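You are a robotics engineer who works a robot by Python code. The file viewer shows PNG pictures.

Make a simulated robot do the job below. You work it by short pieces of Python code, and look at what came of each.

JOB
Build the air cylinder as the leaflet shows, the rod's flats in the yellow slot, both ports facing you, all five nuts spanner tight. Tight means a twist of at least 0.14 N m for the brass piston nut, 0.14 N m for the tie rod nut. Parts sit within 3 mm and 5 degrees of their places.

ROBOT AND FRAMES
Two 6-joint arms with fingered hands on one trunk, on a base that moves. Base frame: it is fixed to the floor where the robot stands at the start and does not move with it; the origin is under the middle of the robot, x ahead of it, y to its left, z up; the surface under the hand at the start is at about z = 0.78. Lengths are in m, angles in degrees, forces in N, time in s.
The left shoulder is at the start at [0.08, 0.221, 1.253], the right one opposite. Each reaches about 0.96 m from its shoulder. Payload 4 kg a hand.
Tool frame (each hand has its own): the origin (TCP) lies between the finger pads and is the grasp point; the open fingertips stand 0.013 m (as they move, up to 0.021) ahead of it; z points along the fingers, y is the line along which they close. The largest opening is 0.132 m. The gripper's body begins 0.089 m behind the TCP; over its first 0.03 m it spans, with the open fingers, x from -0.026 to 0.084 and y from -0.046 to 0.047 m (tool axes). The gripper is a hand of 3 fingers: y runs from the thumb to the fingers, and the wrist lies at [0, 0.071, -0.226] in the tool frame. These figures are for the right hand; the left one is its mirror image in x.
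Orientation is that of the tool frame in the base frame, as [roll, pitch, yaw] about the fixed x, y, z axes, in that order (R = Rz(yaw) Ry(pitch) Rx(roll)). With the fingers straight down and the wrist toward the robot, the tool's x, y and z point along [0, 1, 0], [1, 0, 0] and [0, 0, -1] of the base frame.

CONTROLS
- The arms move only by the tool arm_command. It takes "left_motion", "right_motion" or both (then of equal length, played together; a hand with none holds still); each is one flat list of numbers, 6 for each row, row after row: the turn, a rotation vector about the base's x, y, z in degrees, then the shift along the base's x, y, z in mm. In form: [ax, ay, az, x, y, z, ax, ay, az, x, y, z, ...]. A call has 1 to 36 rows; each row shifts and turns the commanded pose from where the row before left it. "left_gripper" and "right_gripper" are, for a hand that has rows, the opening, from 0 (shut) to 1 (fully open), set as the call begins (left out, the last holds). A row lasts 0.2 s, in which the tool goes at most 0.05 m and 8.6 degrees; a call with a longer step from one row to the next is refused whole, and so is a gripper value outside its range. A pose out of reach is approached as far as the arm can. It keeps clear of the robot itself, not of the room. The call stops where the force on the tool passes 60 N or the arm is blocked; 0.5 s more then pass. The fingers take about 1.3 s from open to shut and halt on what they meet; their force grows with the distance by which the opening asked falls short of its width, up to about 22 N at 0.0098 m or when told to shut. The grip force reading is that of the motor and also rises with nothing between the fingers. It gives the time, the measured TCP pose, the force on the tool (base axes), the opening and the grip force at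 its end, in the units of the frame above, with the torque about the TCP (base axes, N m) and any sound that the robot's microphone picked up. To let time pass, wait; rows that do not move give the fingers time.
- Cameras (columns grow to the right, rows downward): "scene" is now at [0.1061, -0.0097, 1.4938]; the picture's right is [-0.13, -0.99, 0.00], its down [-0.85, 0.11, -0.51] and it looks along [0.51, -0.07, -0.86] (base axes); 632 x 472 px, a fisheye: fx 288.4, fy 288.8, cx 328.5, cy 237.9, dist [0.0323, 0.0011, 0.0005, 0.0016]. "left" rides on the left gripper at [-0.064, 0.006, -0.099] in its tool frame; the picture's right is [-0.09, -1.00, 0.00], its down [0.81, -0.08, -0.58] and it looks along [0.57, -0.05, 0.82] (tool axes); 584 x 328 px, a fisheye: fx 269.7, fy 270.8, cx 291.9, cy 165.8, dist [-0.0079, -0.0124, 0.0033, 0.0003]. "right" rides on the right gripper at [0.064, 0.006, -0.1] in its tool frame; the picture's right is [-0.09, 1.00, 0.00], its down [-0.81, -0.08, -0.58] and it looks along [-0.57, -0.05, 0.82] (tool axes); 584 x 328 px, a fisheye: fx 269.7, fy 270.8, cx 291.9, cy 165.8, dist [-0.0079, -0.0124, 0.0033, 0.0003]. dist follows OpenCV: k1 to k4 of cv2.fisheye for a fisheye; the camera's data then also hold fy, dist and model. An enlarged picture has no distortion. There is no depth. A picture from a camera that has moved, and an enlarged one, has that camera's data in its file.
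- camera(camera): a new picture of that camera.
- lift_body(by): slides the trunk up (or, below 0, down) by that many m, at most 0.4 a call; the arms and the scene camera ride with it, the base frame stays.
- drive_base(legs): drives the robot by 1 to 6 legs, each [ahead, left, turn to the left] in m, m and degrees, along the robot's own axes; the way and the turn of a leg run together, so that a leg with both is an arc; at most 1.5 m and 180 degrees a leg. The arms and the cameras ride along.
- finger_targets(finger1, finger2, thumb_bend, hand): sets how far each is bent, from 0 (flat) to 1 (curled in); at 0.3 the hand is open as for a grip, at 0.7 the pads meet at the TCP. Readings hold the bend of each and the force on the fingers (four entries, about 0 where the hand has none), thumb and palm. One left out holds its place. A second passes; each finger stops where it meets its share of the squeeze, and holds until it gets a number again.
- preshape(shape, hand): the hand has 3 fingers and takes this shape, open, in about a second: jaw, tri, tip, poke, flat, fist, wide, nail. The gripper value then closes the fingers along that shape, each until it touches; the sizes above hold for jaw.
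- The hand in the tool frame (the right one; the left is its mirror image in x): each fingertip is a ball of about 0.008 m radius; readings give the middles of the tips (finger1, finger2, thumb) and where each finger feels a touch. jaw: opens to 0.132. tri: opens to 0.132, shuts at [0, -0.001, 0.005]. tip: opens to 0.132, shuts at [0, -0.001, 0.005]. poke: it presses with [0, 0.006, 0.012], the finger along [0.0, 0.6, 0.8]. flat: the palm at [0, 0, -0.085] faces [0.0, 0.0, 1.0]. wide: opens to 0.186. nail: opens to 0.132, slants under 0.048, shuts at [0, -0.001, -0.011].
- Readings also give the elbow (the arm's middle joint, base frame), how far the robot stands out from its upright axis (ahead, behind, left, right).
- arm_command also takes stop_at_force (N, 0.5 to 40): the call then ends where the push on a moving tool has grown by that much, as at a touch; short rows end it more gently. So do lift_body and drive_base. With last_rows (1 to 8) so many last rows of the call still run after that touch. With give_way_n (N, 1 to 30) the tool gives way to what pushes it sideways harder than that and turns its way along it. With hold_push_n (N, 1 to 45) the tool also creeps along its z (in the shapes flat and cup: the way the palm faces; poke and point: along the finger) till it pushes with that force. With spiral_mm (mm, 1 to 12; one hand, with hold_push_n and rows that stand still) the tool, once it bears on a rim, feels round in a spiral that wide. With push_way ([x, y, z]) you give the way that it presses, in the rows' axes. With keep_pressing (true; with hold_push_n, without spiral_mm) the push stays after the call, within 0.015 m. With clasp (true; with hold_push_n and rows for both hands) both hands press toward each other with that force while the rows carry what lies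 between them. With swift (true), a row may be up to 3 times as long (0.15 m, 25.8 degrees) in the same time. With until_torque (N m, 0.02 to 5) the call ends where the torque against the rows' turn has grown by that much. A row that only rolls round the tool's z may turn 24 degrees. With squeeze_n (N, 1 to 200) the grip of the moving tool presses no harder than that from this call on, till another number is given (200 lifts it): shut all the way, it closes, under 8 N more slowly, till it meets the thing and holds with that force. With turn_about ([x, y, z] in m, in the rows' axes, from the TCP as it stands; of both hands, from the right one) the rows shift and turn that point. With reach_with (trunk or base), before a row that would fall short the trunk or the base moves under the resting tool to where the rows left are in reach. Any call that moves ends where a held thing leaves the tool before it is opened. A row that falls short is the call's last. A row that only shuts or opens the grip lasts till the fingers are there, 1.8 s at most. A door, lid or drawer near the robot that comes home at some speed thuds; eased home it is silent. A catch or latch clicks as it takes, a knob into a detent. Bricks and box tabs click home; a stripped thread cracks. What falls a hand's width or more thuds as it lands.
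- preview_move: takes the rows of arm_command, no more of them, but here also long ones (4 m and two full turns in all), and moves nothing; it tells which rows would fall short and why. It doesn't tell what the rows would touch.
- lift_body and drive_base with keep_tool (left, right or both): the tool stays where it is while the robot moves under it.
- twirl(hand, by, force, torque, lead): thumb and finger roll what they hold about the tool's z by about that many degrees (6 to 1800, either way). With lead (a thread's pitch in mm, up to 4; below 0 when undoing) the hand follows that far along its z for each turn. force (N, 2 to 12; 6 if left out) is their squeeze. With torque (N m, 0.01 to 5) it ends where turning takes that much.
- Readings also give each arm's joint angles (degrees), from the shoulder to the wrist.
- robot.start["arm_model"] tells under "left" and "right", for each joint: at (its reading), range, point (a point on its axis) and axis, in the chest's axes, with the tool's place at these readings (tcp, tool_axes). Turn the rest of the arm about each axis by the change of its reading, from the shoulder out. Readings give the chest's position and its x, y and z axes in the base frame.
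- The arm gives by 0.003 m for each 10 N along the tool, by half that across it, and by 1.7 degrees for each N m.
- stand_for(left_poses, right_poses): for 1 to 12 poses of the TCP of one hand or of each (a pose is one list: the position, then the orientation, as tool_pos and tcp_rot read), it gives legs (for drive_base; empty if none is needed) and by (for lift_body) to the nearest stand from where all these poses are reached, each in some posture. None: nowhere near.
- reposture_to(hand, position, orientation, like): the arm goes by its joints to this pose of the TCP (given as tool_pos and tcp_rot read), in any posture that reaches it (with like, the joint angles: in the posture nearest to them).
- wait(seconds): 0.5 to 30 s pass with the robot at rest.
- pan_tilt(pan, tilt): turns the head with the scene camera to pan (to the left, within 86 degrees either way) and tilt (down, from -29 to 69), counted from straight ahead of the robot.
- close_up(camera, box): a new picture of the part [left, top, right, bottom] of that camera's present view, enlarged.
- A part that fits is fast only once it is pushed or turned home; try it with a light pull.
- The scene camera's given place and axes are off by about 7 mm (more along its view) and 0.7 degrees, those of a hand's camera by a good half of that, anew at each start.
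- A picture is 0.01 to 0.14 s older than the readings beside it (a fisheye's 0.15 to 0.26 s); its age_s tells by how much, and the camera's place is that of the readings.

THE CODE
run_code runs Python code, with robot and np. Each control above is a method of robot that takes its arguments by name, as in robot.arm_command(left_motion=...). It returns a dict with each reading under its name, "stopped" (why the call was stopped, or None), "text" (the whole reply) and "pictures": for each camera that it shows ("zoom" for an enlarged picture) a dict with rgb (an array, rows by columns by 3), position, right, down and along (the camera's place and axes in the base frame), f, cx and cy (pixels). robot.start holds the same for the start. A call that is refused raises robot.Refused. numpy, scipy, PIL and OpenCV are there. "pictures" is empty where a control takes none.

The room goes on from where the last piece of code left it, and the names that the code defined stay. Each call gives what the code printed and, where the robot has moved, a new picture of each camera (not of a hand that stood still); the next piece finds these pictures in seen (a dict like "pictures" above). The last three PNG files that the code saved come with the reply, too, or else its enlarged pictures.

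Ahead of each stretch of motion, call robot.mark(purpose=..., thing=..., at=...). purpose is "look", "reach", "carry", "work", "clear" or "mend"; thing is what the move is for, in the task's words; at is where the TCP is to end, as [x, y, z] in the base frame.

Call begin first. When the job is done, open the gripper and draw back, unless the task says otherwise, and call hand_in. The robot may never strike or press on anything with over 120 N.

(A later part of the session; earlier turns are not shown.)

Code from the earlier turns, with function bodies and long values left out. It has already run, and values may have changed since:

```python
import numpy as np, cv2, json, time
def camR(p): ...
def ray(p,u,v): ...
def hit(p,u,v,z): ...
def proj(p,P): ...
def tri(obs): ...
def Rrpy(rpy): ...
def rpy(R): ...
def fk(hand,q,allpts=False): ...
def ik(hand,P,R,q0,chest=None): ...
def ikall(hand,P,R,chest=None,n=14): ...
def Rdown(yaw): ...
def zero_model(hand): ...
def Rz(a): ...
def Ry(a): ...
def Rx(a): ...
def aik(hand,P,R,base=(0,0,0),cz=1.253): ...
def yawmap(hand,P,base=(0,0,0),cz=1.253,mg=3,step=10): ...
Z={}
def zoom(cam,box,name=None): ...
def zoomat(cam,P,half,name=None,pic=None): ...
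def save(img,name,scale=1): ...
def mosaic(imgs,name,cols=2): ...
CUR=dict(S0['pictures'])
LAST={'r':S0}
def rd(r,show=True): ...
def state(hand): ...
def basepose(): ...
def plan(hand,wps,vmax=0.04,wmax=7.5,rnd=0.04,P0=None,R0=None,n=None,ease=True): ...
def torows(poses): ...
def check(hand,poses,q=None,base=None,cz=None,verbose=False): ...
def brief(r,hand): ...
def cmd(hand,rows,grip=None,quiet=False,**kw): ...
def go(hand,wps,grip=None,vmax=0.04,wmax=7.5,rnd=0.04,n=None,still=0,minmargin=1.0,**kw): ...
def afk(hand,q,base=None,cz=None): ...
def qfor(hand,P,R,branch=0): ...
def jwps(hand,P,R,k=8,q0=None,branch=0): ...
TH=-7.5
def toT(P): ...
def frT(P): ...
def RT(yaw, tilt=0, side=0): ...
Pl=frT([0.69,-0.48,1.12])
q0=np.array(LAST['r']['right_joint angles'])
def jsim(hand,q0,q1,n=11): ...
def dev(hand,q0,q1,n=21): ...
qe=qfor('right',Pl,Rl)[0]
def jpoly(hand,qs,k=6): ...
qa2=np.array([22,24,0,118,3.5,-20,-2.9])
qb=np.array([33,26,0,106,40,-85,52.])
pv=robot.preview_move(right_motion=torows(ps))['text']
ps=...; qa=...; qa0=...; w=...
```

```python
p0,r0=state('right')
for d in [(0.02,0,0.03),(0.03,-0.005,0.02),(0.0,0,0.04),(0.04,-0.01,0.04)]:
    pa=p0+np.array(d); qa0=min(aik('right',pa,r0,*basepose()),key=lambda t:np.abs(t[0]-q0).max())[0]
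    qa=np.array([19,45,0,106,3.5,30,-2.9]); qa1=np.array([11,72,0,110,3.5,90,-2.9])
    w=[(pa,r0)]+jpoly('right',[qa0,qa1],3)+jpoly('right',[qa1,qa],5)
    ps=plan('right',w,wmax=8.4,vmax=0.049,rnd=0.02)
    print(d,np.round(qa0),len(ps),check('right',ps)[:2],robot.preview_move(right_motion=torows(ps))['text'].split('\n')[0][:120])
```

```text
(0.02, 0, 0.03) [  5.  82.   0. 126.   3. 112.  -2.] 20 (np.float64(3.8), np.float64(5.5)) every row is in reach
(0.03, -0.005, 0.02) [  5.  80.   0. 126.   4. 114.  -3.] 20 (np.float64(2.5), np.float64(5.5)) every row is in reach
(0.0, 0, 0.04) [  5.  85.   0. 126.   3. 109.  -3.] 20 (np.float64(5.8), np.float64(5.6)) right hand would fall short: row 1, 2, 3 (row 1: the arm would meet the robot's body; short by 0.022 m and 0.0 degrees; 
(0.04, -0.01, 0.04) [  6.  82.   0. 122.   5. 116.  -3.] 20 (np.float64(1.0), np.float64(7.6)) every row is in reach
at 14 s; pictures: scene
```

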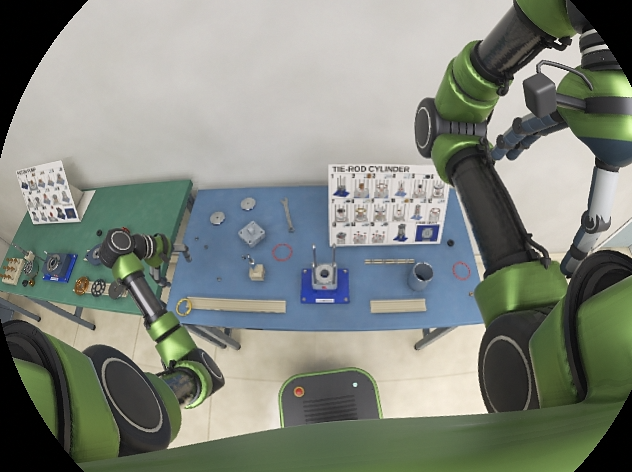

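```python
pa=p0+np.array((0.02,0,0.03)); qa0=min(aik('right',pa,r0,*basepose()),key=lambda t:np.abs(t[0]-q0).max())[0]
w=[(pa,r0)]+jpoly('right',[qa0,qa1],3)+jpoly('right',[qa1,qa],5)
robot.mark(purpose='reach',thing='bush behind the leaflet',at=[float(x) for x in Pl])
r=go('right',w,wmax=8.4,vmax=0.049,rnd=0.02,grip=0.5)
qn=np.array(r['right_joint angles'])
qc=np.array([31,26,0,109,34,-72,42.]); print(dev('right',qn,qc))
if not r['stopped'] and dev('right',qn,qc)[1]<0.74:
    P,R,_,_=afk('right',qc)
    try:
        r=rd(robot.reposture_to(hand='right',position=[float(x) for x in P],orientation=[float(x) for x in rpy(R)],like=[float(x) for x in qc])); brief(r,'right')
    except robot.Refused as ex: print('refused',ex)
```

```text
t 19.3 stopped: None | right pos [0.3214, -0.4371, 1.7089] rot [-41.2, -1.7, 71.2] F [0.5, -0.3, 1.2] M [0.03, 0.01, -0.01] open 0.0657 grip 0.0 ff [0.0, 0.0, 0.0, 0.0, 0.0, 0.1] q [19.5, 45.0, 0.0, 107.0, 3.4, 29.3, -2.4]
   > right joints allow a turn about the tool's z of: [160.0, -160.0]
(np.float64(0.132), np.float64(0.713), array([ 0.6481, -0.5315,  1.3042]))
t 22.9 stopped: None
t 22.9 stopped: None | right pos [0.5737, -0.6119, 1.3043] rot [92.6, -60.0, 54.9] F [-0.1, -0.3, 0.6] M [-0.01, 0.01, -0.04] open 0.066 grip 0.0 ff [0.1, 0.1, 0.0, 0.0, 0.0, 0.0] q [31.3, 25.7, 0.0, 109.8, 34.2, -72.5, 42.3]
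at 23 s; pictures: scene, right
```

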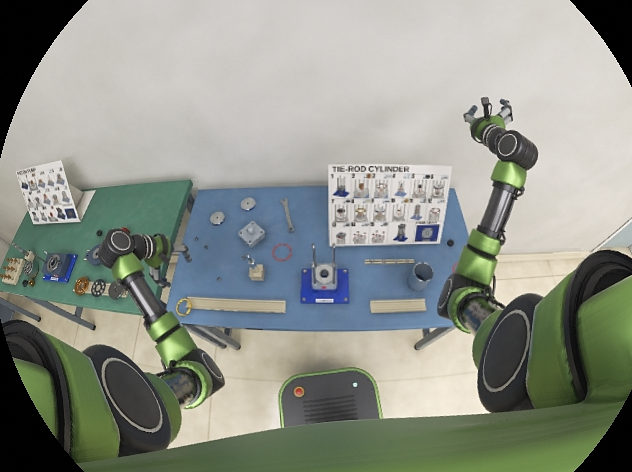

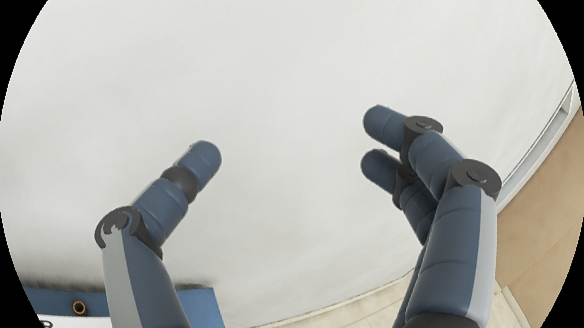

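```python
CUR.update(seen)
a=zoom('right',[20,270,160,328],'r4_bush'); save(a,'m1.png')
b=zoom('scene',[325,160,455,250],'s4_leaf')
qn=np.array(LAST['r']['right_joint angles'])
w=jpoly('right',[qn,np.array([33,28,0,101,43,-88,57.]),qe],4)
print([round(max(toT(P+R@np.array(t))[0] for t in [(0,0.08,0.013),(0,-0.08,0.013),(0.084,0,-0.1)]),3) for P,R in w])
r=go('right',w,wmax=8,vmax=0.04,grip=0.8)
```

```text
[np.float64(0.684), np.float64(0.679), np.float64(0.672), np.float64(0.663), np.float64(0.678), np.float64(0.689), np.float64(0.696), np.float64(0.703)]
t 25.3 stopped: None | right pos [0.6225, -0.5667, 1.1203] rot [-180.0, -34.9, -7.2] F [-0.9, -0.5, 0.5] M [0.02, 0.01, 0.01] open 0.1052 grip 0.0 ff [0.0, 0.1, 0.0, 0.0, 0.0, 0.1] q [31.1, 44.2, 0.0, 68.8, 50.5, -96.5, 66.8]
   > right joints allow a turn about the tool's z of: [100.0, -50.0]
at 25 s; pictures: scene, right, m1.png
```

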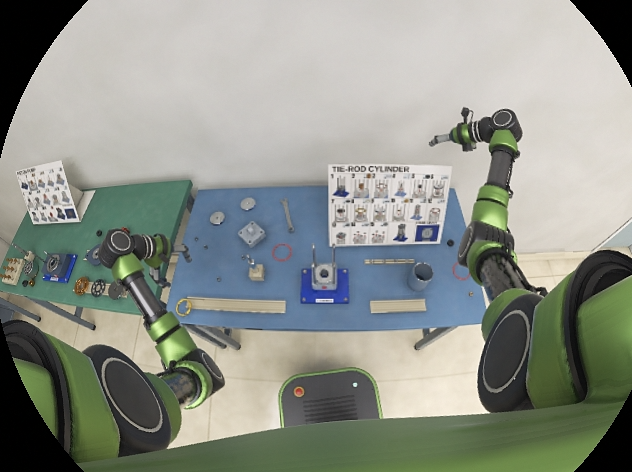

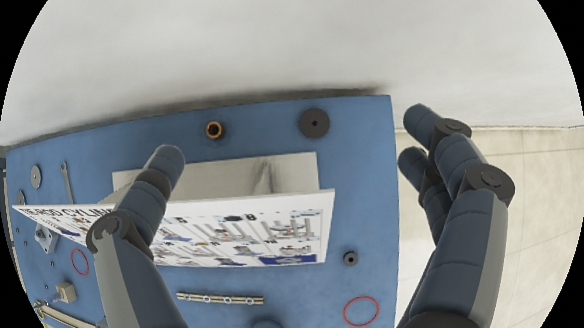

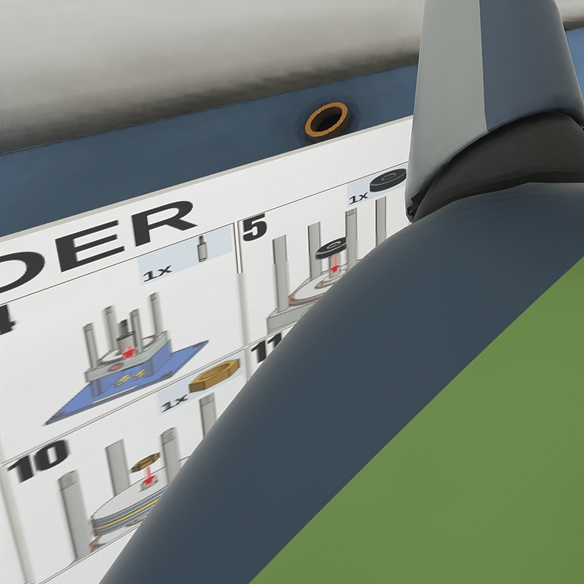

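```python
CUR.update(seen)
R5=CUR['right']
a=zoom('right',[185,100,245,160],'r5_bush'); b=zoom('right',[285,95,345,155],'r5_mag'); c=zoom('right',[170,80,400,280],'r5_all'); d=zoom('right',[230,140,350,230],'r5_stand')
mosaic([a,b,c,d],'m1.png')
e=zoom('scene',[425,95,535,175],'s5_hand'); f=zoom('scene',[375,150,465,215],'s5_leaf'); mosaic([e,f],'m2.png')
```

```text
at 25 s; pictures: m1.png, m2.png
```

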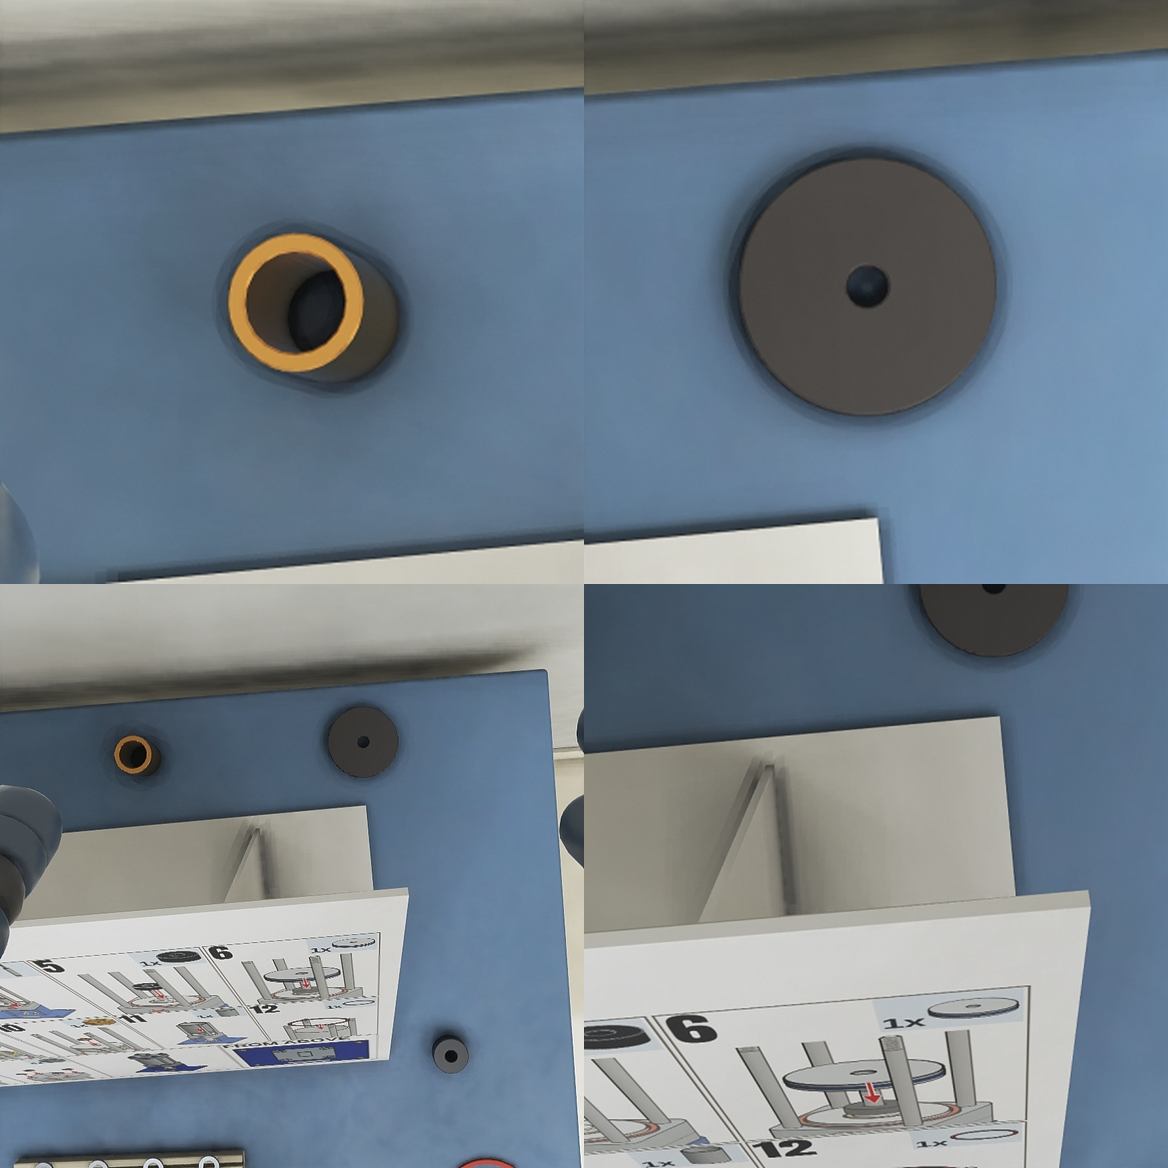

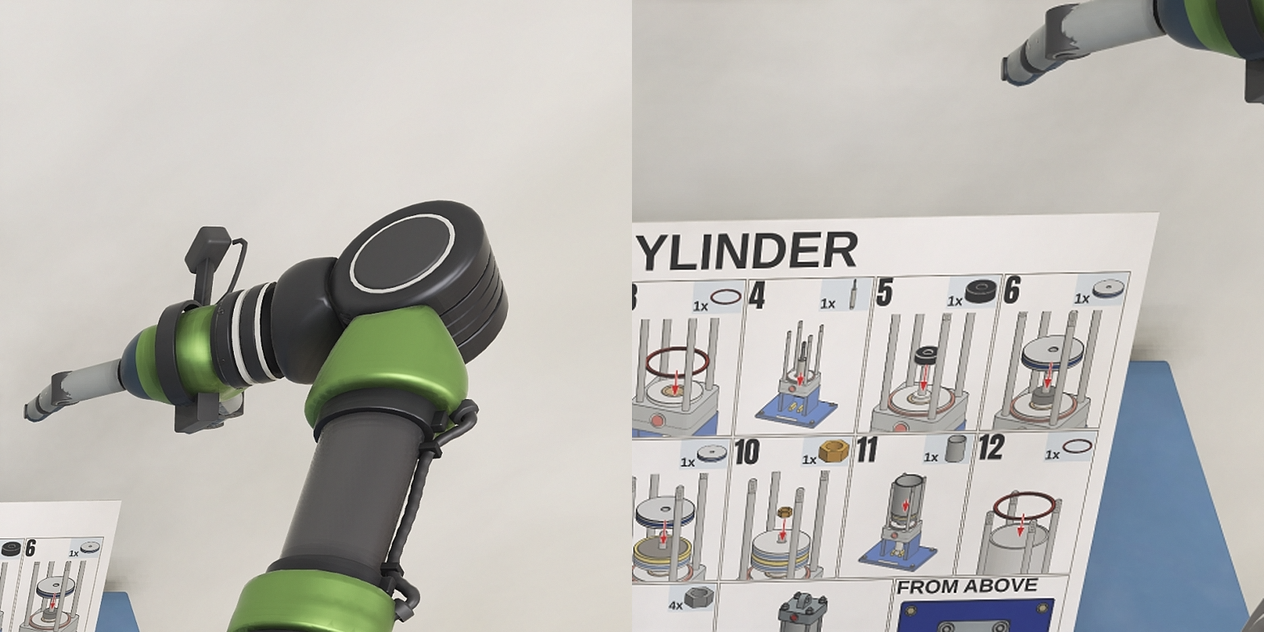

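```python
zb=Z['r5_bush']; zm=Z['r5_mag']; za=Z['r5_all']; zs=Z['r5_stand']
X,res=tri([(zb,296,303),(Z['r4_bush'],327,119)]); print('bush top',X,toT(X),res)
for h in [0.80,0.805,0.81]:
    print(h,toT(hit(zb,296,303,h)),'OD',np.linalg.norm(hit(zb,296,234,h)-hit(zb,296,373,h)),'ID',np.linalg.norm(hit(zb,296,252,h)-hit(zb,296,353,h)))
print('bush foot',toT(hit(zb,333,319,0.78)))
print('mag',toT(hit(zm,283,287,0.786)),'D',np.linalg.norm(hit(zm,283,158,0.786)-hit(zm,283,415,0.786)),'hole',np.linalg.norm(hit(zm,262,287,0.786)-hit(zm,305,287,0.786)))
print('back edge',toT(hit(zb,0,134,0.78)),toT(hit(zm,583,49,0.78)),toT(hit(za,545,86,0.78)))
print('plate corner',toT(hit(zm,294,518,0.783)),toT(hit(zb,120,580,0.783)))
X,res=tri([(zs,505,322),(Z['s5_leaf'],527,212)]); print('leaf TR',toT(X),res)
print('leaf TR back',toT(hit(zs,504,307,X[2]-0.002)))
print('rib foot',toT(hit(zs,185,182,0.783)))
print('bumper',toT(hit(za,450,472,0.79)),toT(hit(Z['s2_tube'],589,37,0.79)))
# robot wrist sizes
P,R,E,W=afk('right',LAST['r']['right_joint angles']); zh=Z['s5_hand']; d=(W-zh['position'])@zh['along']; print('mm/px',d/zh['f']*1000, proj(zh,W), proj(zh,P))
```

```text
bush top [ 0.7045 -0.4299  0.807 ] [ 0.7546 -0.3343  0.807 ] [0.0009 0.0009]
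0.8 [ 0.7552 -0.3327  0.8   ] OD 0.028475546823070144 ID 0.02069081277448321
0.805 [ 0.7544 -0.3344  0.805 ] OD 0.02815100218182251 ID 0.020454993162282706
0.81 [ 0.7536 -0.3362  0.81  ] OD 0.02782645754057488 ID 0.020219173550082008
bush foot [ 0.7544 -0.3335  0.78  ]
mag [ 0.7528 -0.505   0.786 ] D 0.05319040787875047 hole 0.0088754512316286
back edge [ 0.8    -0.2635  0.78  ] [ 0.7981 -0.5709  0.78  ] [ 0.7968 -0.6454  0.78  ]
plate corner [ 0.7051 -0.5039  0.783 ] [ 0.7019 -0.2842  0.783 ]
leaf TR [ 0.6615 -0.5079  1.0409] [0.0026 0.0026]
leaf TR back [ 0.6648 -0.5057  1.0389]
rib foot [ 0.6932 -0.4195  0.783 ]
bumper [ 0.5139 -0.5524  0.79  ] [ 0.5084 -0.5578  0.79  ]
mm/px 0.5752591496054644 [419.1004 285.547 ] [115.5715 398.6283]
at 25 s; pictures: none, as the robot has not moved
```

```python
z0=Z['s0_fix']; z2=Z['s2_fix']; zr=Z['r0_fix250']
feat={'FL':[(z0,274,240),(z2,196,215),(zr,282,2)],'FR':[(z0,472,240),(z2,373,215),(zr,265,183)],'BL':[(z0,265,70),(z2,201,63)],'BR':[(z0,451,70),(z2,371,63),(zr,395,190)],
'bFL':[(z0,124,538),(z2,120,519),(zr,194,20)],'bFR':[(z0,484,538),(z2,469,519),(zr,175,293)],'bBL':[(z0,123,289),(z2,131,282),(zr,359,31)],'bBR':[(z2,462,282),(zr,314,301)],
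'bore':[(z0,322,319),(z2,292,302),(zr,284,147)],'footFL':[(z0,246,401),(z2,214,378),(zr,244,79)],'footFR':[(z0,408,401),(z2,368,378),(zr,232,210)]}
for k,o in feat.items():
    X,res=tri(o); print(k,toT(X),res*1000, toT(tri(o[:2])[0]))
a=zoom('scene',[303,255,347,305],'s5_fix'); save(a,'m1.png',2)
save(z0,'m2.png',2)
```

```text
FL [ 0.3233 -0.0493  1.0076] [0.4248 1.7244 1.8422] [ 0.3256 -0.0502  1.0012]
FR [ 0.3236 -0.1053  1.008 ] [1.5133 2.6443 3.9951] [ 0.3239 -0.1074  1.0047]
BL [ 0.3814 -0.0503  1.0031] [0.8889 0.8889] [ 0.3814 -0.0503  1.0031]
BR [ 0.381  -0.1054  1.0066] [1.5784 2.93   4.3323] [ 0.3806 -0.1072  1.0043]
bFL [ 0.3004 -0.0077  0.7809] [2.6118 3.4091 6.0035] [ 0.3004 -0.0098  0.7742]
bFR [ 0.3005 -0.1474  0.7787] [3.0266 2.6016 5.528 ] [ 0.298  -0.1493  0.7819]
bBL [ 0.4039 -0.0083  0.7811] [2.5967 3.5671 6.0391] [ 0.4031 -0.0103  0.7774]
bBR [ 0.4107 -0.1473  0.761 ] [3.721 3.721] [ 0.4107 -0.1473  0.761 ]
bore [ 0.3504 -0.0772  0.8806] [2.0955 3.4355 5.3731] [ 0.351  -0.0797  0.8748]
footFL [ 0.3245 -0.049   0.8698] [3.1163 3.0616 5.9597] [ 0.3211 -0.0511  0.8733]
footFR [ 0.3249 -0.1059  0.8689] [3.6729 3.2391 6.6698] [ 0.3207 -0.1079  0.8743]
at 25 s; pictures: m1.png, m2.png
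```

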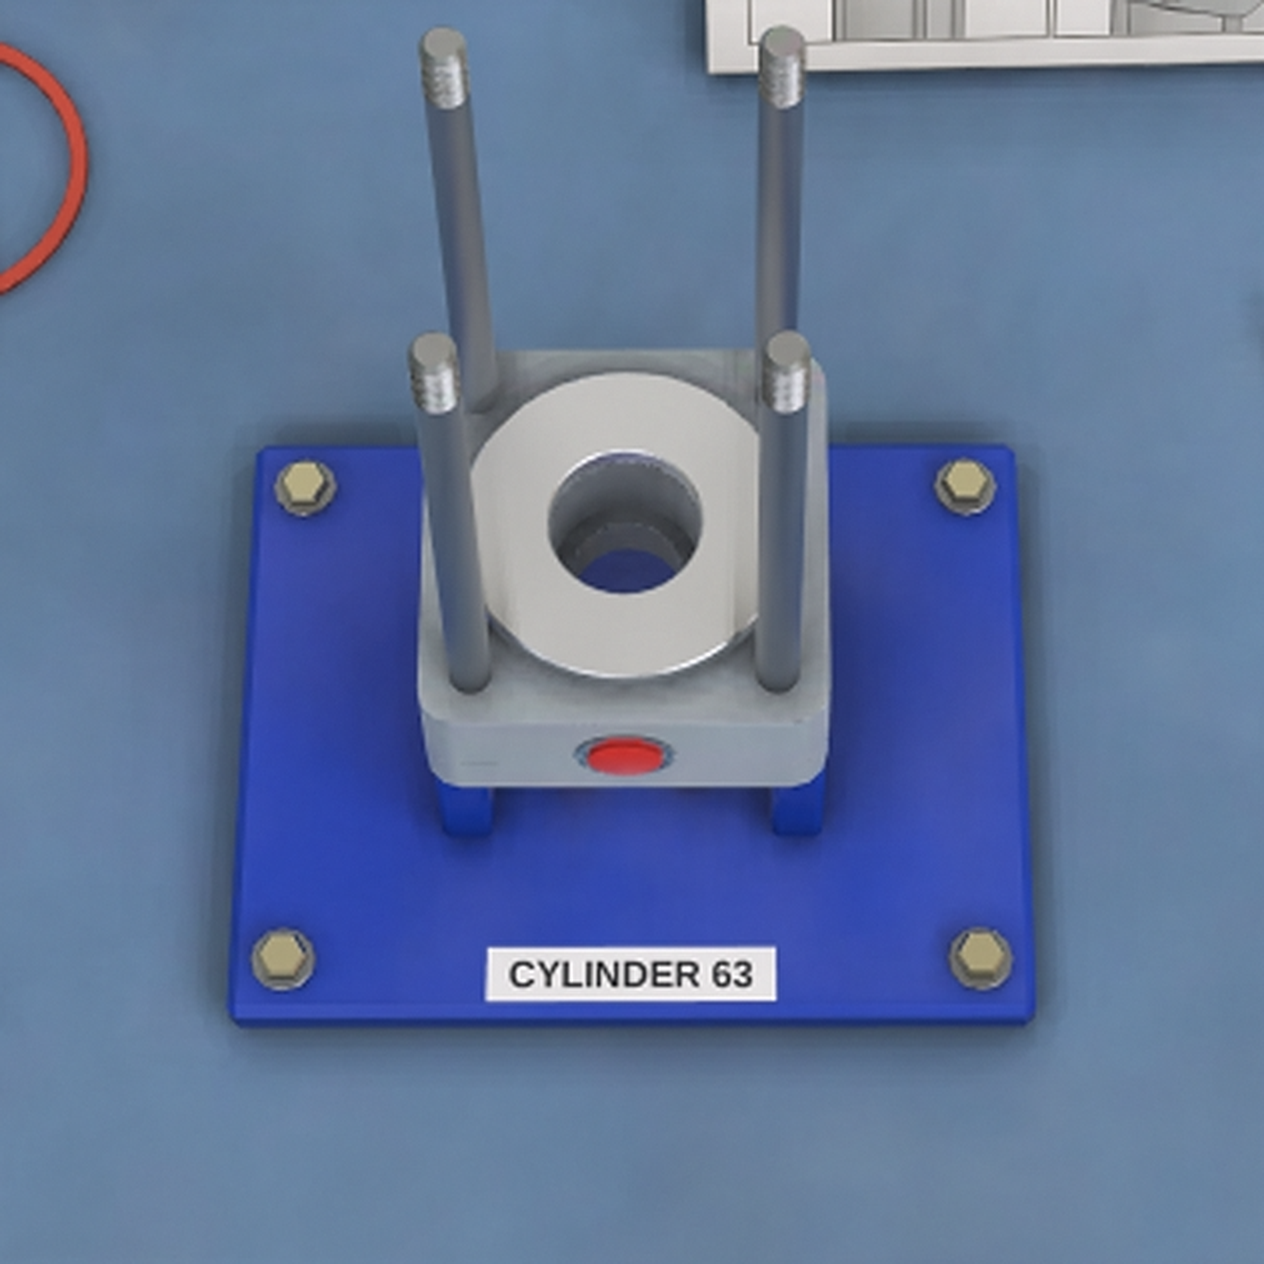

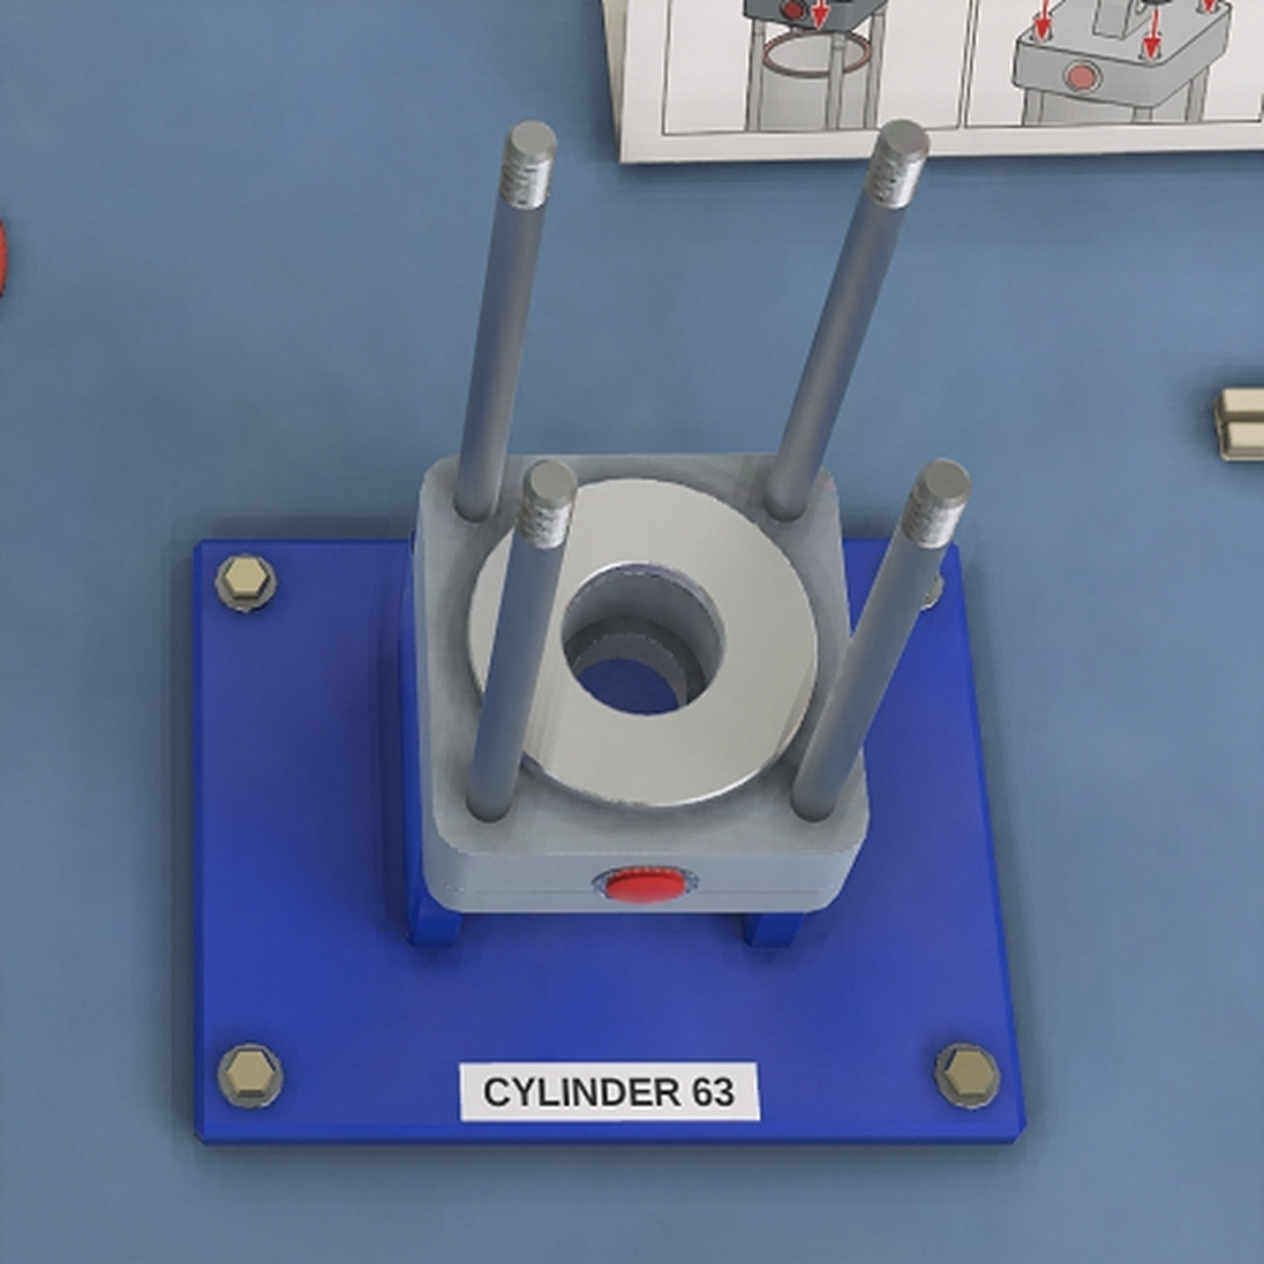

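```python
def baseT(x,y,h):
    p=frT([x,y,0]); return (p[0],p[1],h+TH)
def armpts(hand,q,base,cz):
    P,R,E,W=afk(hand,q,base,cz); sg=1 if hand=='right' else -1
    f=(W-E)/np.linalg.norm(W-E); g=R@np.array([0,-0.643,0.766]); ax=np.cross(f,g); ax/=max(np.linalg.norm(ax),1e-6)
    pts=[(E,0.06,'elbow')]+[(E+(W-E)*s,0.046,'fore') for s in np.linspace(0.1,0.85,12)]
    pts+=[(W+ax*0.018,0.044,'wrist'),(W-ax*0.018,0.044,'wrist')]+[(W+g*s,0.038,'flange') for s in (0.05,0.08,0.11,0.14)]
    pts+=[(P+R@np.array([sg*0.066,0.006,-0.105]),0.02,'cam'),(P+R@np.array([0,0,-0.11]),0.03,'palm')]
    return [(toT(p),r,n) for p,r,n in pts]
def dleaf(p):
    a=np.array([0.505,0.78]); b=np.array([0.665,1.04]); x=np.array([p[0],p[2]])
    t=np.clip((x-a)@(b-a)/((b-a)@(b-a)),0,1); d=np.linalg.norm(x-a-t*(b-a))
    dy=max(-0.51-p[1],p[1]+0.09,0); d1=np.hypot(d,dy)
    # ribs: triangle (0.505,.78),(0.695,.783),(0.63,.985)
    a=np.array([0.695,0.783]); b=np.array([0.635,0.99]); t=np.clip((x-a)@(b-a)/((b-a)@(b-a)),0,1); d=np.linalg.norm(x-a-t*(b-a))
    nrm=np.array([0.207,0.06]); inside=((x-a)@nrm<0) and x[1]<0.99 and (x[0]-0.505)*0.26>(x[1]-0.78)*0.16
    d2=min(np.hypot(0 if inside else d,p[1]-yr) for yr in (-0.42,-0.18))
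    return min(d1,d2)
def clear(hand,q,base,cz,wall=0.815):
    pts=armpts(hand,q,base,cz)
    a=min((dleaf(p)-r,n) for p,r,n in pts); b=min((wall-p[0]-r,n) for p,r,n in pts)
    return 'leaf %.3f %s wall %.3f %s'%(a[0],a[1],b[0],b[1])
for st in [(0.45,-0.87,90),(0.47,-0.87,90),(0.42,-0.87,90)]:
  bs=baseT(*st)
  for nm,P,czs in [('mag',[0.753,-0.505,0.79],[1.5,1.58]),('mag up',[0.753,-0.505,0.86],[1.5,1.58]),('bush',[0.7545,-0.334,0.805],[1.44,1.48,1.5]),('bush up',[0.7545,-0.334,0.85],[1.48,1.5]),('park',[0.28,-0.51,0.79],[1.5,1.58])]:
    for cz in czs:
        for psi in ([190] if nm!='park' else [190,230,260]):
            o=[x for x in aik('right',frT(P),RT(psi),bs,cz) if x[0][5]<0]
            print(st,nm,cz,psi,*( [np.round(o[0][0]),round(o[0][1]),clear('right',o[0][0],bs,cz)] if o else ['none']))
```

```text
(0.45, -0.87, 90) mag 1.5 190 [  11.   -0.    0.   78.  -15. -115.  -23.] 0 leaf 0.015 fore wall 0.013 wrist
(0.45, -0.87, 90) mag 1.58 190 [ 11.   6.   0.  55. -14. -99. -19.] 16 leaf 0.020 fore wall 0.013 wrist
(0.45, -0.87, 90) mag up 1.5 190 [  11.   -3.    0.   93.  -17. -127.  -27.] -12 leaf 0.027 wrist wall 0.013 wrist
(0.45, -0.87, 90) mag up 1.58 190 [  11.    0.    0.   76.  -15. -113.  -22.] 2 leaf 0.028 wrist wall 0.013 wrist
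(0.45, -0.87, 90) bush 1.44 190 [   8.   26.    0.   55.  -13. -119.  -20.] -4 leaf 0.017 wrist wall 0.011 wrist
(0.45, -0.87, 90) bush 1.48 190 [   8.   29.    0.   43.  -12. -110.  -18.] 5 leaf 0.017 wrist wall 0.011 wrist
(0.45, -0.87, 90) bush 1.5 190 [   8.   33.    0.   34.  -12. -104.  -17.] 11 leaf 0.017 wrist wall 0.011 wrist
(0.45, -0.87, 90) bush up 1.48 190 [   8.   26.    0.   57.  -13. -120.  -20.] -5 leaf 0.024 wrist wall 0.011 wrist
(0.45, -0.87, 90) bush up 1.5 190 [   8.   27.    0.   51.  -13. -116.  -19.] -1 leaf 0.024 wrist wall 0.011 wrist
(0.45, -0.87, 90) park 1.5 190 [-49.  41.   0.  14.  24. -88.  31.] 12 leaf 0.219 flange wall 0.292 elbow
(0.45, -0.87, 90) park 1.5 230 none
(0.45, -0.87, 90) park 1.5 260 none
(0.45, -0.87, 90) park 1.58 190 none
(0.45, -0.87, 90) park 1.58 230 none
(0.45, -0.87, 90) park 1.58 260 none
(0.47, -0.87, 90) mag 1.5 190 [   8.   -1.    0.   79.  -13. -116.  -20.] -1 leaf 0.020 fore wall 0.013 wrist
(0.47, -0.87, 90) mag 1.58 190 [   8.    6.    0.   56.  -12. -100.  -16.] 15 leaf 0.020 wrist wall 0.013 wrist
(0.47, -0.87, 90) mag up 1.5 190 [   8.   -3.    0.   93.  -15. -128.  -23.] -13 leaf 0.027 wrist wall 0.013 wrist
(0.47, -0.87, 90) mag up 1.58 190 [   8.   -0.    0.   76.  -13. -114.  -19.] 1 leaf 0.028 wrist wall 0.013 wrist
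(0.47, -0.87, 90) bush 1.44 190 [   6.   25.    0.   56.  -11. -120.  -18.] -5 leaf 0.017 wrist wall 0.011 wrist
(0.47, -0.87, 90) bush 1.48 190 [   6.   29.    0.   44.  -11. -111.  -16.] 4 leaf 0.017 wrist wall 0.011 wrist
(0.47, -0.87, 90) bush 1.5 190 [   6.   32.    0.   35.  -10. -105.  -15.] 10 leaf 0.017 wrist wall 0.011 wrist
(0.47, -0.87, 90) bush up 1.48 190 [   6.   25.    0.   57.  -12. -121.  -18.] -6 leaf 0.024 wrist wall 0.011 wrist
(0.47, -0.87, 90) bush up 1.5 190 [   6.   26.    0.   52.  -11. -117.  -17.] -2 leaf 0.024 wrist wall 0.011 wrist
(0.47, -0.87, 90) park 1.5 190 none
(0.47, -0.87, 90) park 1.5 230 none
(0.47, -0.87, 90) park 1.5 260 none
(0.47, -0.87, 90) park 1.58 190 none
(0.47, -0.87, 90) park 1.58 230 none
(0.47, -0.87, 90) park 1.58 260 none
(0.42, -0.87, 90) mag 1.5 190 [  16.    1.    0.   77.  -18. -114.  -28.] 1 leaf 0.007 fore wall 0.013 wrist
(0.42, -0.87, 90) mag 1.58 190 [ 16.   8.   0.  54. -16. -98. -23.] 17 leaf 0.016 fore wall 0.013 wrist
(0.42, -0.87, 90) mag up 1.5 190 [  16.   -2.    0.   92.  -20. -125.  -32.] -10 leaf 0.027 wrist wall 0.014 wrist
(0.42, -0.87, 90) mag up 1.58 190 [  16.    1.    0.   75.  -17. -112.  -27.] 3 leaf 0.027 wrist wall 0.013 wrist
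(0.42, -0.87, 90) bush 1.44 190 [  11.   27.    0.   54.  -15. -118.  -23.] -3 leaf 0.013 fore wall 0.011 wrist
(0.42, -0.87, 90) bush 1.48 190 [  11.   31.    0.   40.  -14. -109.  -21.] 6 leaf 0.017 wrist wall 0.011 wrist
(0.42, -0.87, 90) bush 1.5 190 [  11.   34.    0.   30.  -14. -102.  -19.] 13 leaf 0.017 wrist wall 0.011 wrist
(0.42, -0.87, 90) bush up 1.48 190 [  11.   27.    0.   55.  -15. -119.  -24.] -4 leaf 0.024 wrist wall 0.011 wrist
(0.42, -0.87, 90) bush up 1.5 190 [  11.   28.    0.   49.  -15. -115.  -23.] 0 leaf 0.024 wrist wall 0.011 wrist
(0.42, -0.87, 90) park 1.5 190 [-47.  29.   0.  37.  23. -99.  34.] 16 leaf 0.211 elbow wall 0.271 elbow
(0.42, -0.87, 90) park 1.5 230 [ -52.   35.    0.   25.    1. -101.    2.] 14 leaf 0.209 flange wall 0.309 elbow
(0.42, -0.87, 90) park 1.5 260 [ -56.   32.    0.   31.  -16. -100.  -22.] 15 leaf 0.205 flange wall 0.306 elbow
(0.42, -0.87, 90) park 1.58 190 none
(0.42, -0.87, 90) park 1.58 230 none
(0.42, -0.87, 90) park 1.58 260 none
at 25 s; pictures: none, as the robot has not moved
```

```python
zL=Z['s3_L']; zR=Z['s2_R']
for n,(z,u,v,h) in dict(discA=(zL,404,86,0.79),discB=(zL,264,145,0.79),cap=(zL,423,209,0.806),oringL=(zL,557,293,0.782),nut1=(zL,162,235,0.786),nut2=(zL,209,272,0.786),nut3=(zL,270,412,0.786),nut4=(zL,386,316,0.786),yellow=(zL,83,551,0.788),rodhole=(zL,440,368,0.82),ring=(zL,595,196,0.786),jaw=(zL,563,72,0.784),
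   tube=(zR,237,338,0.78),oringR=(zR,417,307,0.782),brass=(zR,466,402,0.786),bumper=(zR,366,191,0.79),w1=(zR,46,262,0.79),w4=(zR,185,262,0.79),rackR1=(zR,262,413,0.788),rackR2=(zR,270,462,0.788)).items():
    print(n,toT(hit(z,u,v,h)))
b,cz=basepose(); print('base now',toT([b[0],b[1],0]),b[2]-TH,cz)
qpre=np.array([6,-11,0,108,0,-100,-6.]); 
P,R,E,W=afk('right',qpre,b,1.585); print(toT(P),rpy(R),toT(E),toT(W))
P,R,E,W=afk('right',qpre,baseT(0.46,-0.87,90),1.585); print(toT(P),toT(E),toT(W))
```

```text
discA [0.6904 0.2343 0.79  ]
discB [0.623  0.3515 0.79  ]
cap [0.5443 0.1924 0.806 ]
oringL [0.4749 0.0742 0.782 ]
nut1 [0.5301 0.4226 0.786 ]
nut2 [0.4932 0.3731 0.786 ]
nut3 [0.3648 0.2946 0.786 ]
nut4 [0.4509 0.215  0.786 ]
yellow [0.2521 0.4114 0.788 ]
rodhole [0.3877 0.1539 0.82  ]
ring [0.5704 0.0478 0.786 ]
jaw [0.7118 0.0878 0.784 ]
tube [ 0.3631 -0.4116  0.78  ]
oringR [ 0.3924 -0.5799  0.782 ]
brass [ 0.3014 -0.5974  0.786 ]
bumper [ 0.5097 -0.5576  0.79  ]
w1 [ 0.4341 -0.2443  0.79  ]
w4 [ 0.4341 -0.3727  0.79  ]
rackR1 [ 0.2911 -0.4185  0.788 ]
rackR2 [ 0.2488 -0.4175  0.788 ]
base now [-0.1163 -0.096   0.    ] 7.5 1.4491
[ 0.3799 -0.285   0.991 ] [142.9851  -0.3134  89.9918] [-0.0425 -0.3056  1.2096] [ 0.3014 -0.2966  1.2136]
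[ 0.7122 -0.4028  0.991 ] [ 0.6774 -0.8243  1.2096] [ 0.7134 -0.4821  1.2136]
at 25 s; pictures: none, as the robot has not moved
```

```python
robot.mark(purpose='reach',thing='bush and magnet behind the leaflet (raise trunk for the way round the bench)',at=[0.622,-0.567,1.255])
r=rd(robot.lift_body(by=0.133)); print(r['chest position'],r['trunk travel left (down, up)'])
def legto(a,b):
    th=np.radians(b[2]-a[2]); d=Rz(-a[2])[:2,:2]@(np.array(b[:2])-np.array(a[:2]))
    V=np.eye(2) if abs(th)<1e-6 else np.array([[np.sin(th),-(1-np.cos(th))],[1-np.cos(th),np.sin(th)]])/th
    v=np.linalg.solve(V,d); return [float(v[0]),float(v[1]),float(b[2]-a[2])]
def simleg(a,leg,n=20):
    out=[];x=np.array(a[:2],float);h=a[2]
    for i in range(n):
        x=x+Rz(h+leg[2]/n/2)[:2,:2]@np.array(leg[:2])/n; h+=leg[2]/n; out.append((x[0],x[1],h))
    return out
def legdist(p,L=(0.24,-0.60)):
    d=Rz(-p[2])[:2,:2]@(np.array(L)-np.array(p[:2])); e=np.array([max(d[0]-0.225,-0.29-d[0],0),max(abs(d[1])-0.24,0)]); return np.linalg.norm(e)-0.03
A=(-0.116,-0.096,7.5); B=(-0.09,-0.78,25); C=(0.455,-0.97,90)
l1=legto(A,B); l2=legto(B,C); print(l1,l2)
for p in (simleg(A,l1)+simleg(B,l2))[1::2]: print(np.round(p,2),round(legdist(p),3),'rear-right x',round(p[0]+max((Rz(p[2])[:2,:2]@np.array(c))[0] for c in [(-0.29,-0.24),(0.225,-0.24),(0.08,-0.31),(0.42,-0.33)]),3))
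qpre=np.array([7,-22,0,110,0,-100,-6.])
P,R,E,W=afk('right',qpre); print(toT(P),toT(E),toT(W), toT(afk('right',qpre,baseT(0.46,-0.87,90))[0]))
qn=np.array(LAST['r']['right_joint angles'])
w=jpoly('right',[qn,np.array([24,18,0,102,32,-92,42.]),qpre],5)
print([np.round(toT(P),3).tolist() for P,R in w])
ps=plan('right',w,wmax=8,vmax=0.045); print(len(ps),check('right',ps)); print(robot.preview_move(right_motion=torows(ps))['text'])
```

```text
t 27.6 stopped: None
[-0.1245, -0.0798, 1.582] [-0.835, 0.005]
[-0.16709048067748763, -0.6665374965802949, 17.5] [0.13997002273908093, -0.5930289468692079, 65.0]
[-0.12 -0.16  9.25] 0.226 rear-right x 0.345
[-0.13 -0.23 11.  ] 0.171 rear-right x 0.348
[-0.13 -0.3  12.75] 0.12 rear-right x 0.352
[-0.13 -0.37 14.5 ] 0.077 rear-right x 0.359
[-0.13 -0.44 16.25] 0.056 rear-right x 0.366
[-0.13 -0.51 18.  ] 0.064 rear-right x 0.376
[-0.12 -0.58 19.75] 0.076 rear-right x 0.387
[-0.11 -0.64 21.5 ] 0.089 rear-right x 0.4
[-0.1  -0.71 23.25] 0.104 rear-right x 0.414
[-0.09 -0.78 25.  ] 0.12 rear-right x 0.43
[-0.05 -0.83 31.5 ] 0.11 rear-right x 0.481
[-0.   -0.87 38.  ] 0.102 rear-right x 0.53
[ 0.05 -0.9  44.5 ] 0.095 rear-right x 0.576
[ 0.1  -0.93 51.  ] 0.091 rear-right x 0.619
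[ 0.15 -0.95 57.5 ] 0.09 rear-right x 0.659
[ 0.21 -0.97 64.  ] 0.09 rear-right x 0.694
[ 0.27 -0.98 70.5 ] 0.093 rear-right x 0.725
[ 0.33 -0.98 77.  ] 0.098 rear-right x 0.75
[ 0.4  -0.98 83.5 ] 0.106 rear-right x 0.771
[ 0.46 -0.97 90.  ] 0.115 rear-right x 0.785
[ 0.2695 -0.2926  0.938 ] [-0.1139 -0.3054  1.2201] [ 0.2266 -0.3025  1.1702] [ 0.7055 -0.5129  0.938 ]
[[0.679, -0.469, 1.238], [0.667, -0.458, 1.227], [0.652, -0.446, 1.219], [0.633, -0.433, 1.215], [0.613, -0.42, 1.215], [0.566, -0.384, 1.143], [0.507, -0.351, 1.078], [0.437, -0.323, 1.021], [0.357, -0.303, 0.974], [0.269, -0.293, 0.938]]
17 (np.float64(15.0), np.float64(7.9), array([   7.,  -22.,    0.,  110.,    0., -100.,   -6.]))
every row is in reach
right fingertips at the last pose, as now bent (base frame): [[0.285, -0.314, 0.964], [0.284, -0.338, 0.963], [0.176, -0.322, 0.906]]
at 28 s; pictures: scene, right, left
```

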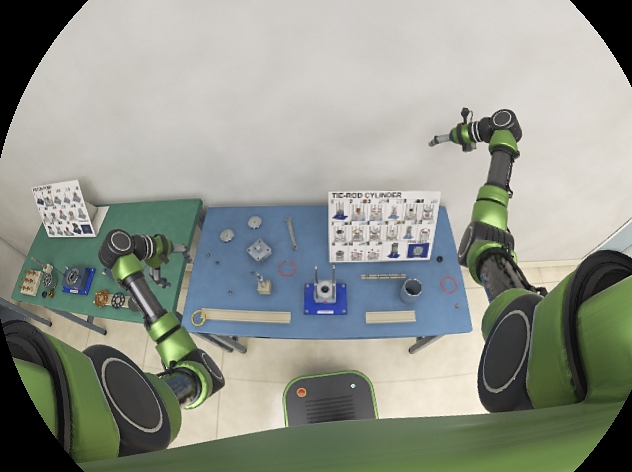

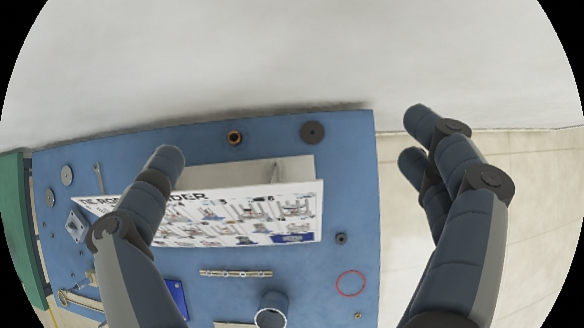

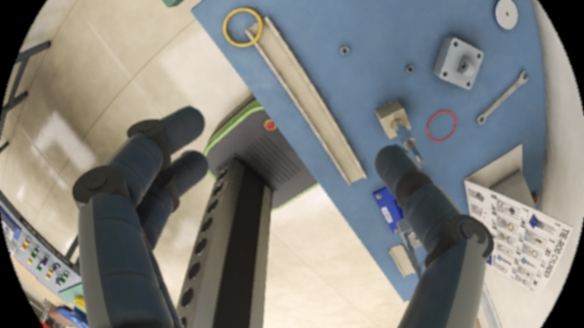

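```python
CUR.update(seen)
zoomat('right',frT([0.7545,-0.334,0.80]),25,'r6_bush'); zoomat('right',frT([0.753,-0.505,0.786]),25,'r6_mag'); zoomat('right',frT([0.6615,-0.508,1.04]),25,'r6_leaf')
zoom('right',[190,220,390,328],'r6_front'); zoom('scene',[300,255,350,320],'s6_fix'); zoom('scene',[380,245,470,335],'s6_R'); zoom('scene',[190,210,310,330],'s6_L')
zoom('right',[370,100,450,180],'r6_wall')
robot.mark(purpose='reach',thing='magnet and bush behind the leaflet, from the right end of the bench',at=[float(x) for x in frT([0.705,-0.61,0.938])])
r=go('right',w,wmax=8,vmax=0.045,grip=0.56)
P=toT(r['right_tool_pos']); print(P)
if not r['stopped'] and abs(P[2]-0.938)<0.01 and P[0]<0.29:
    B=(-0.12,-0.78,25); C=(0.45,-0.98,90)
    l1=legto(A,B); l2=legto(B,C)
    print(min(legdist(p) for p in simleg(A,l1)+simleg(B,l2)))
    r=rd(robot.drive_base(legs=[l1,l2])); brief(r,'right'); b,cz=basepose(); print(toT([b[0],b[1],0]),b[2]-TH,cz,r['robot x, y, heading'])
mosaic([Z['r6_bush'],Z['r6_mag'],Z['r6_leaf'],Z['r6_front']],'m1.png')
```

```text
t 31.9 stopped: None | right pos [0.2287, -0.324, 0.9413] rot [151.9, -1.4, 88.8] F [0.2, 0.3, 0.4] M [-0.01, 0.01, 0.01] open 0.0728 grip 0.1 ff [0.1, 0.1, 0.1, 0.0, 0.1, 0.0] q [7.2, -22.4, 0.0, 110.7, 0.1, -100.2, -6.1]
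   > right joints allow a turn about the tool's z of: [70.0, -160.0]
[ 0.269  -0.2914  0.9413]
0.07113446387990278
t 39.0 stopped: None
t 39.0 stopped: None | right pos [0.6089, -0.7223, 0.9402] rot [151.8, -1.3, 169.9] F [-0.6, 0.1, 0.7] M [-0.01, 0.01, 0.01] open 0.0728 grip 0.0 ff [0.0, 0.0, 0.1, 0.0, 0.1, 0.0] q [7.3, -22.4, 0.0, 110.6, 0.1, -100.0, -6.3]
   > cut short: leg 2
[ 0.4415 -0.9851  0.    ] 88.53690500838287 1.5819 [0.308, -1.0369, 80.9]
at 39 s; pictures: scene, right, left, m1.png
```

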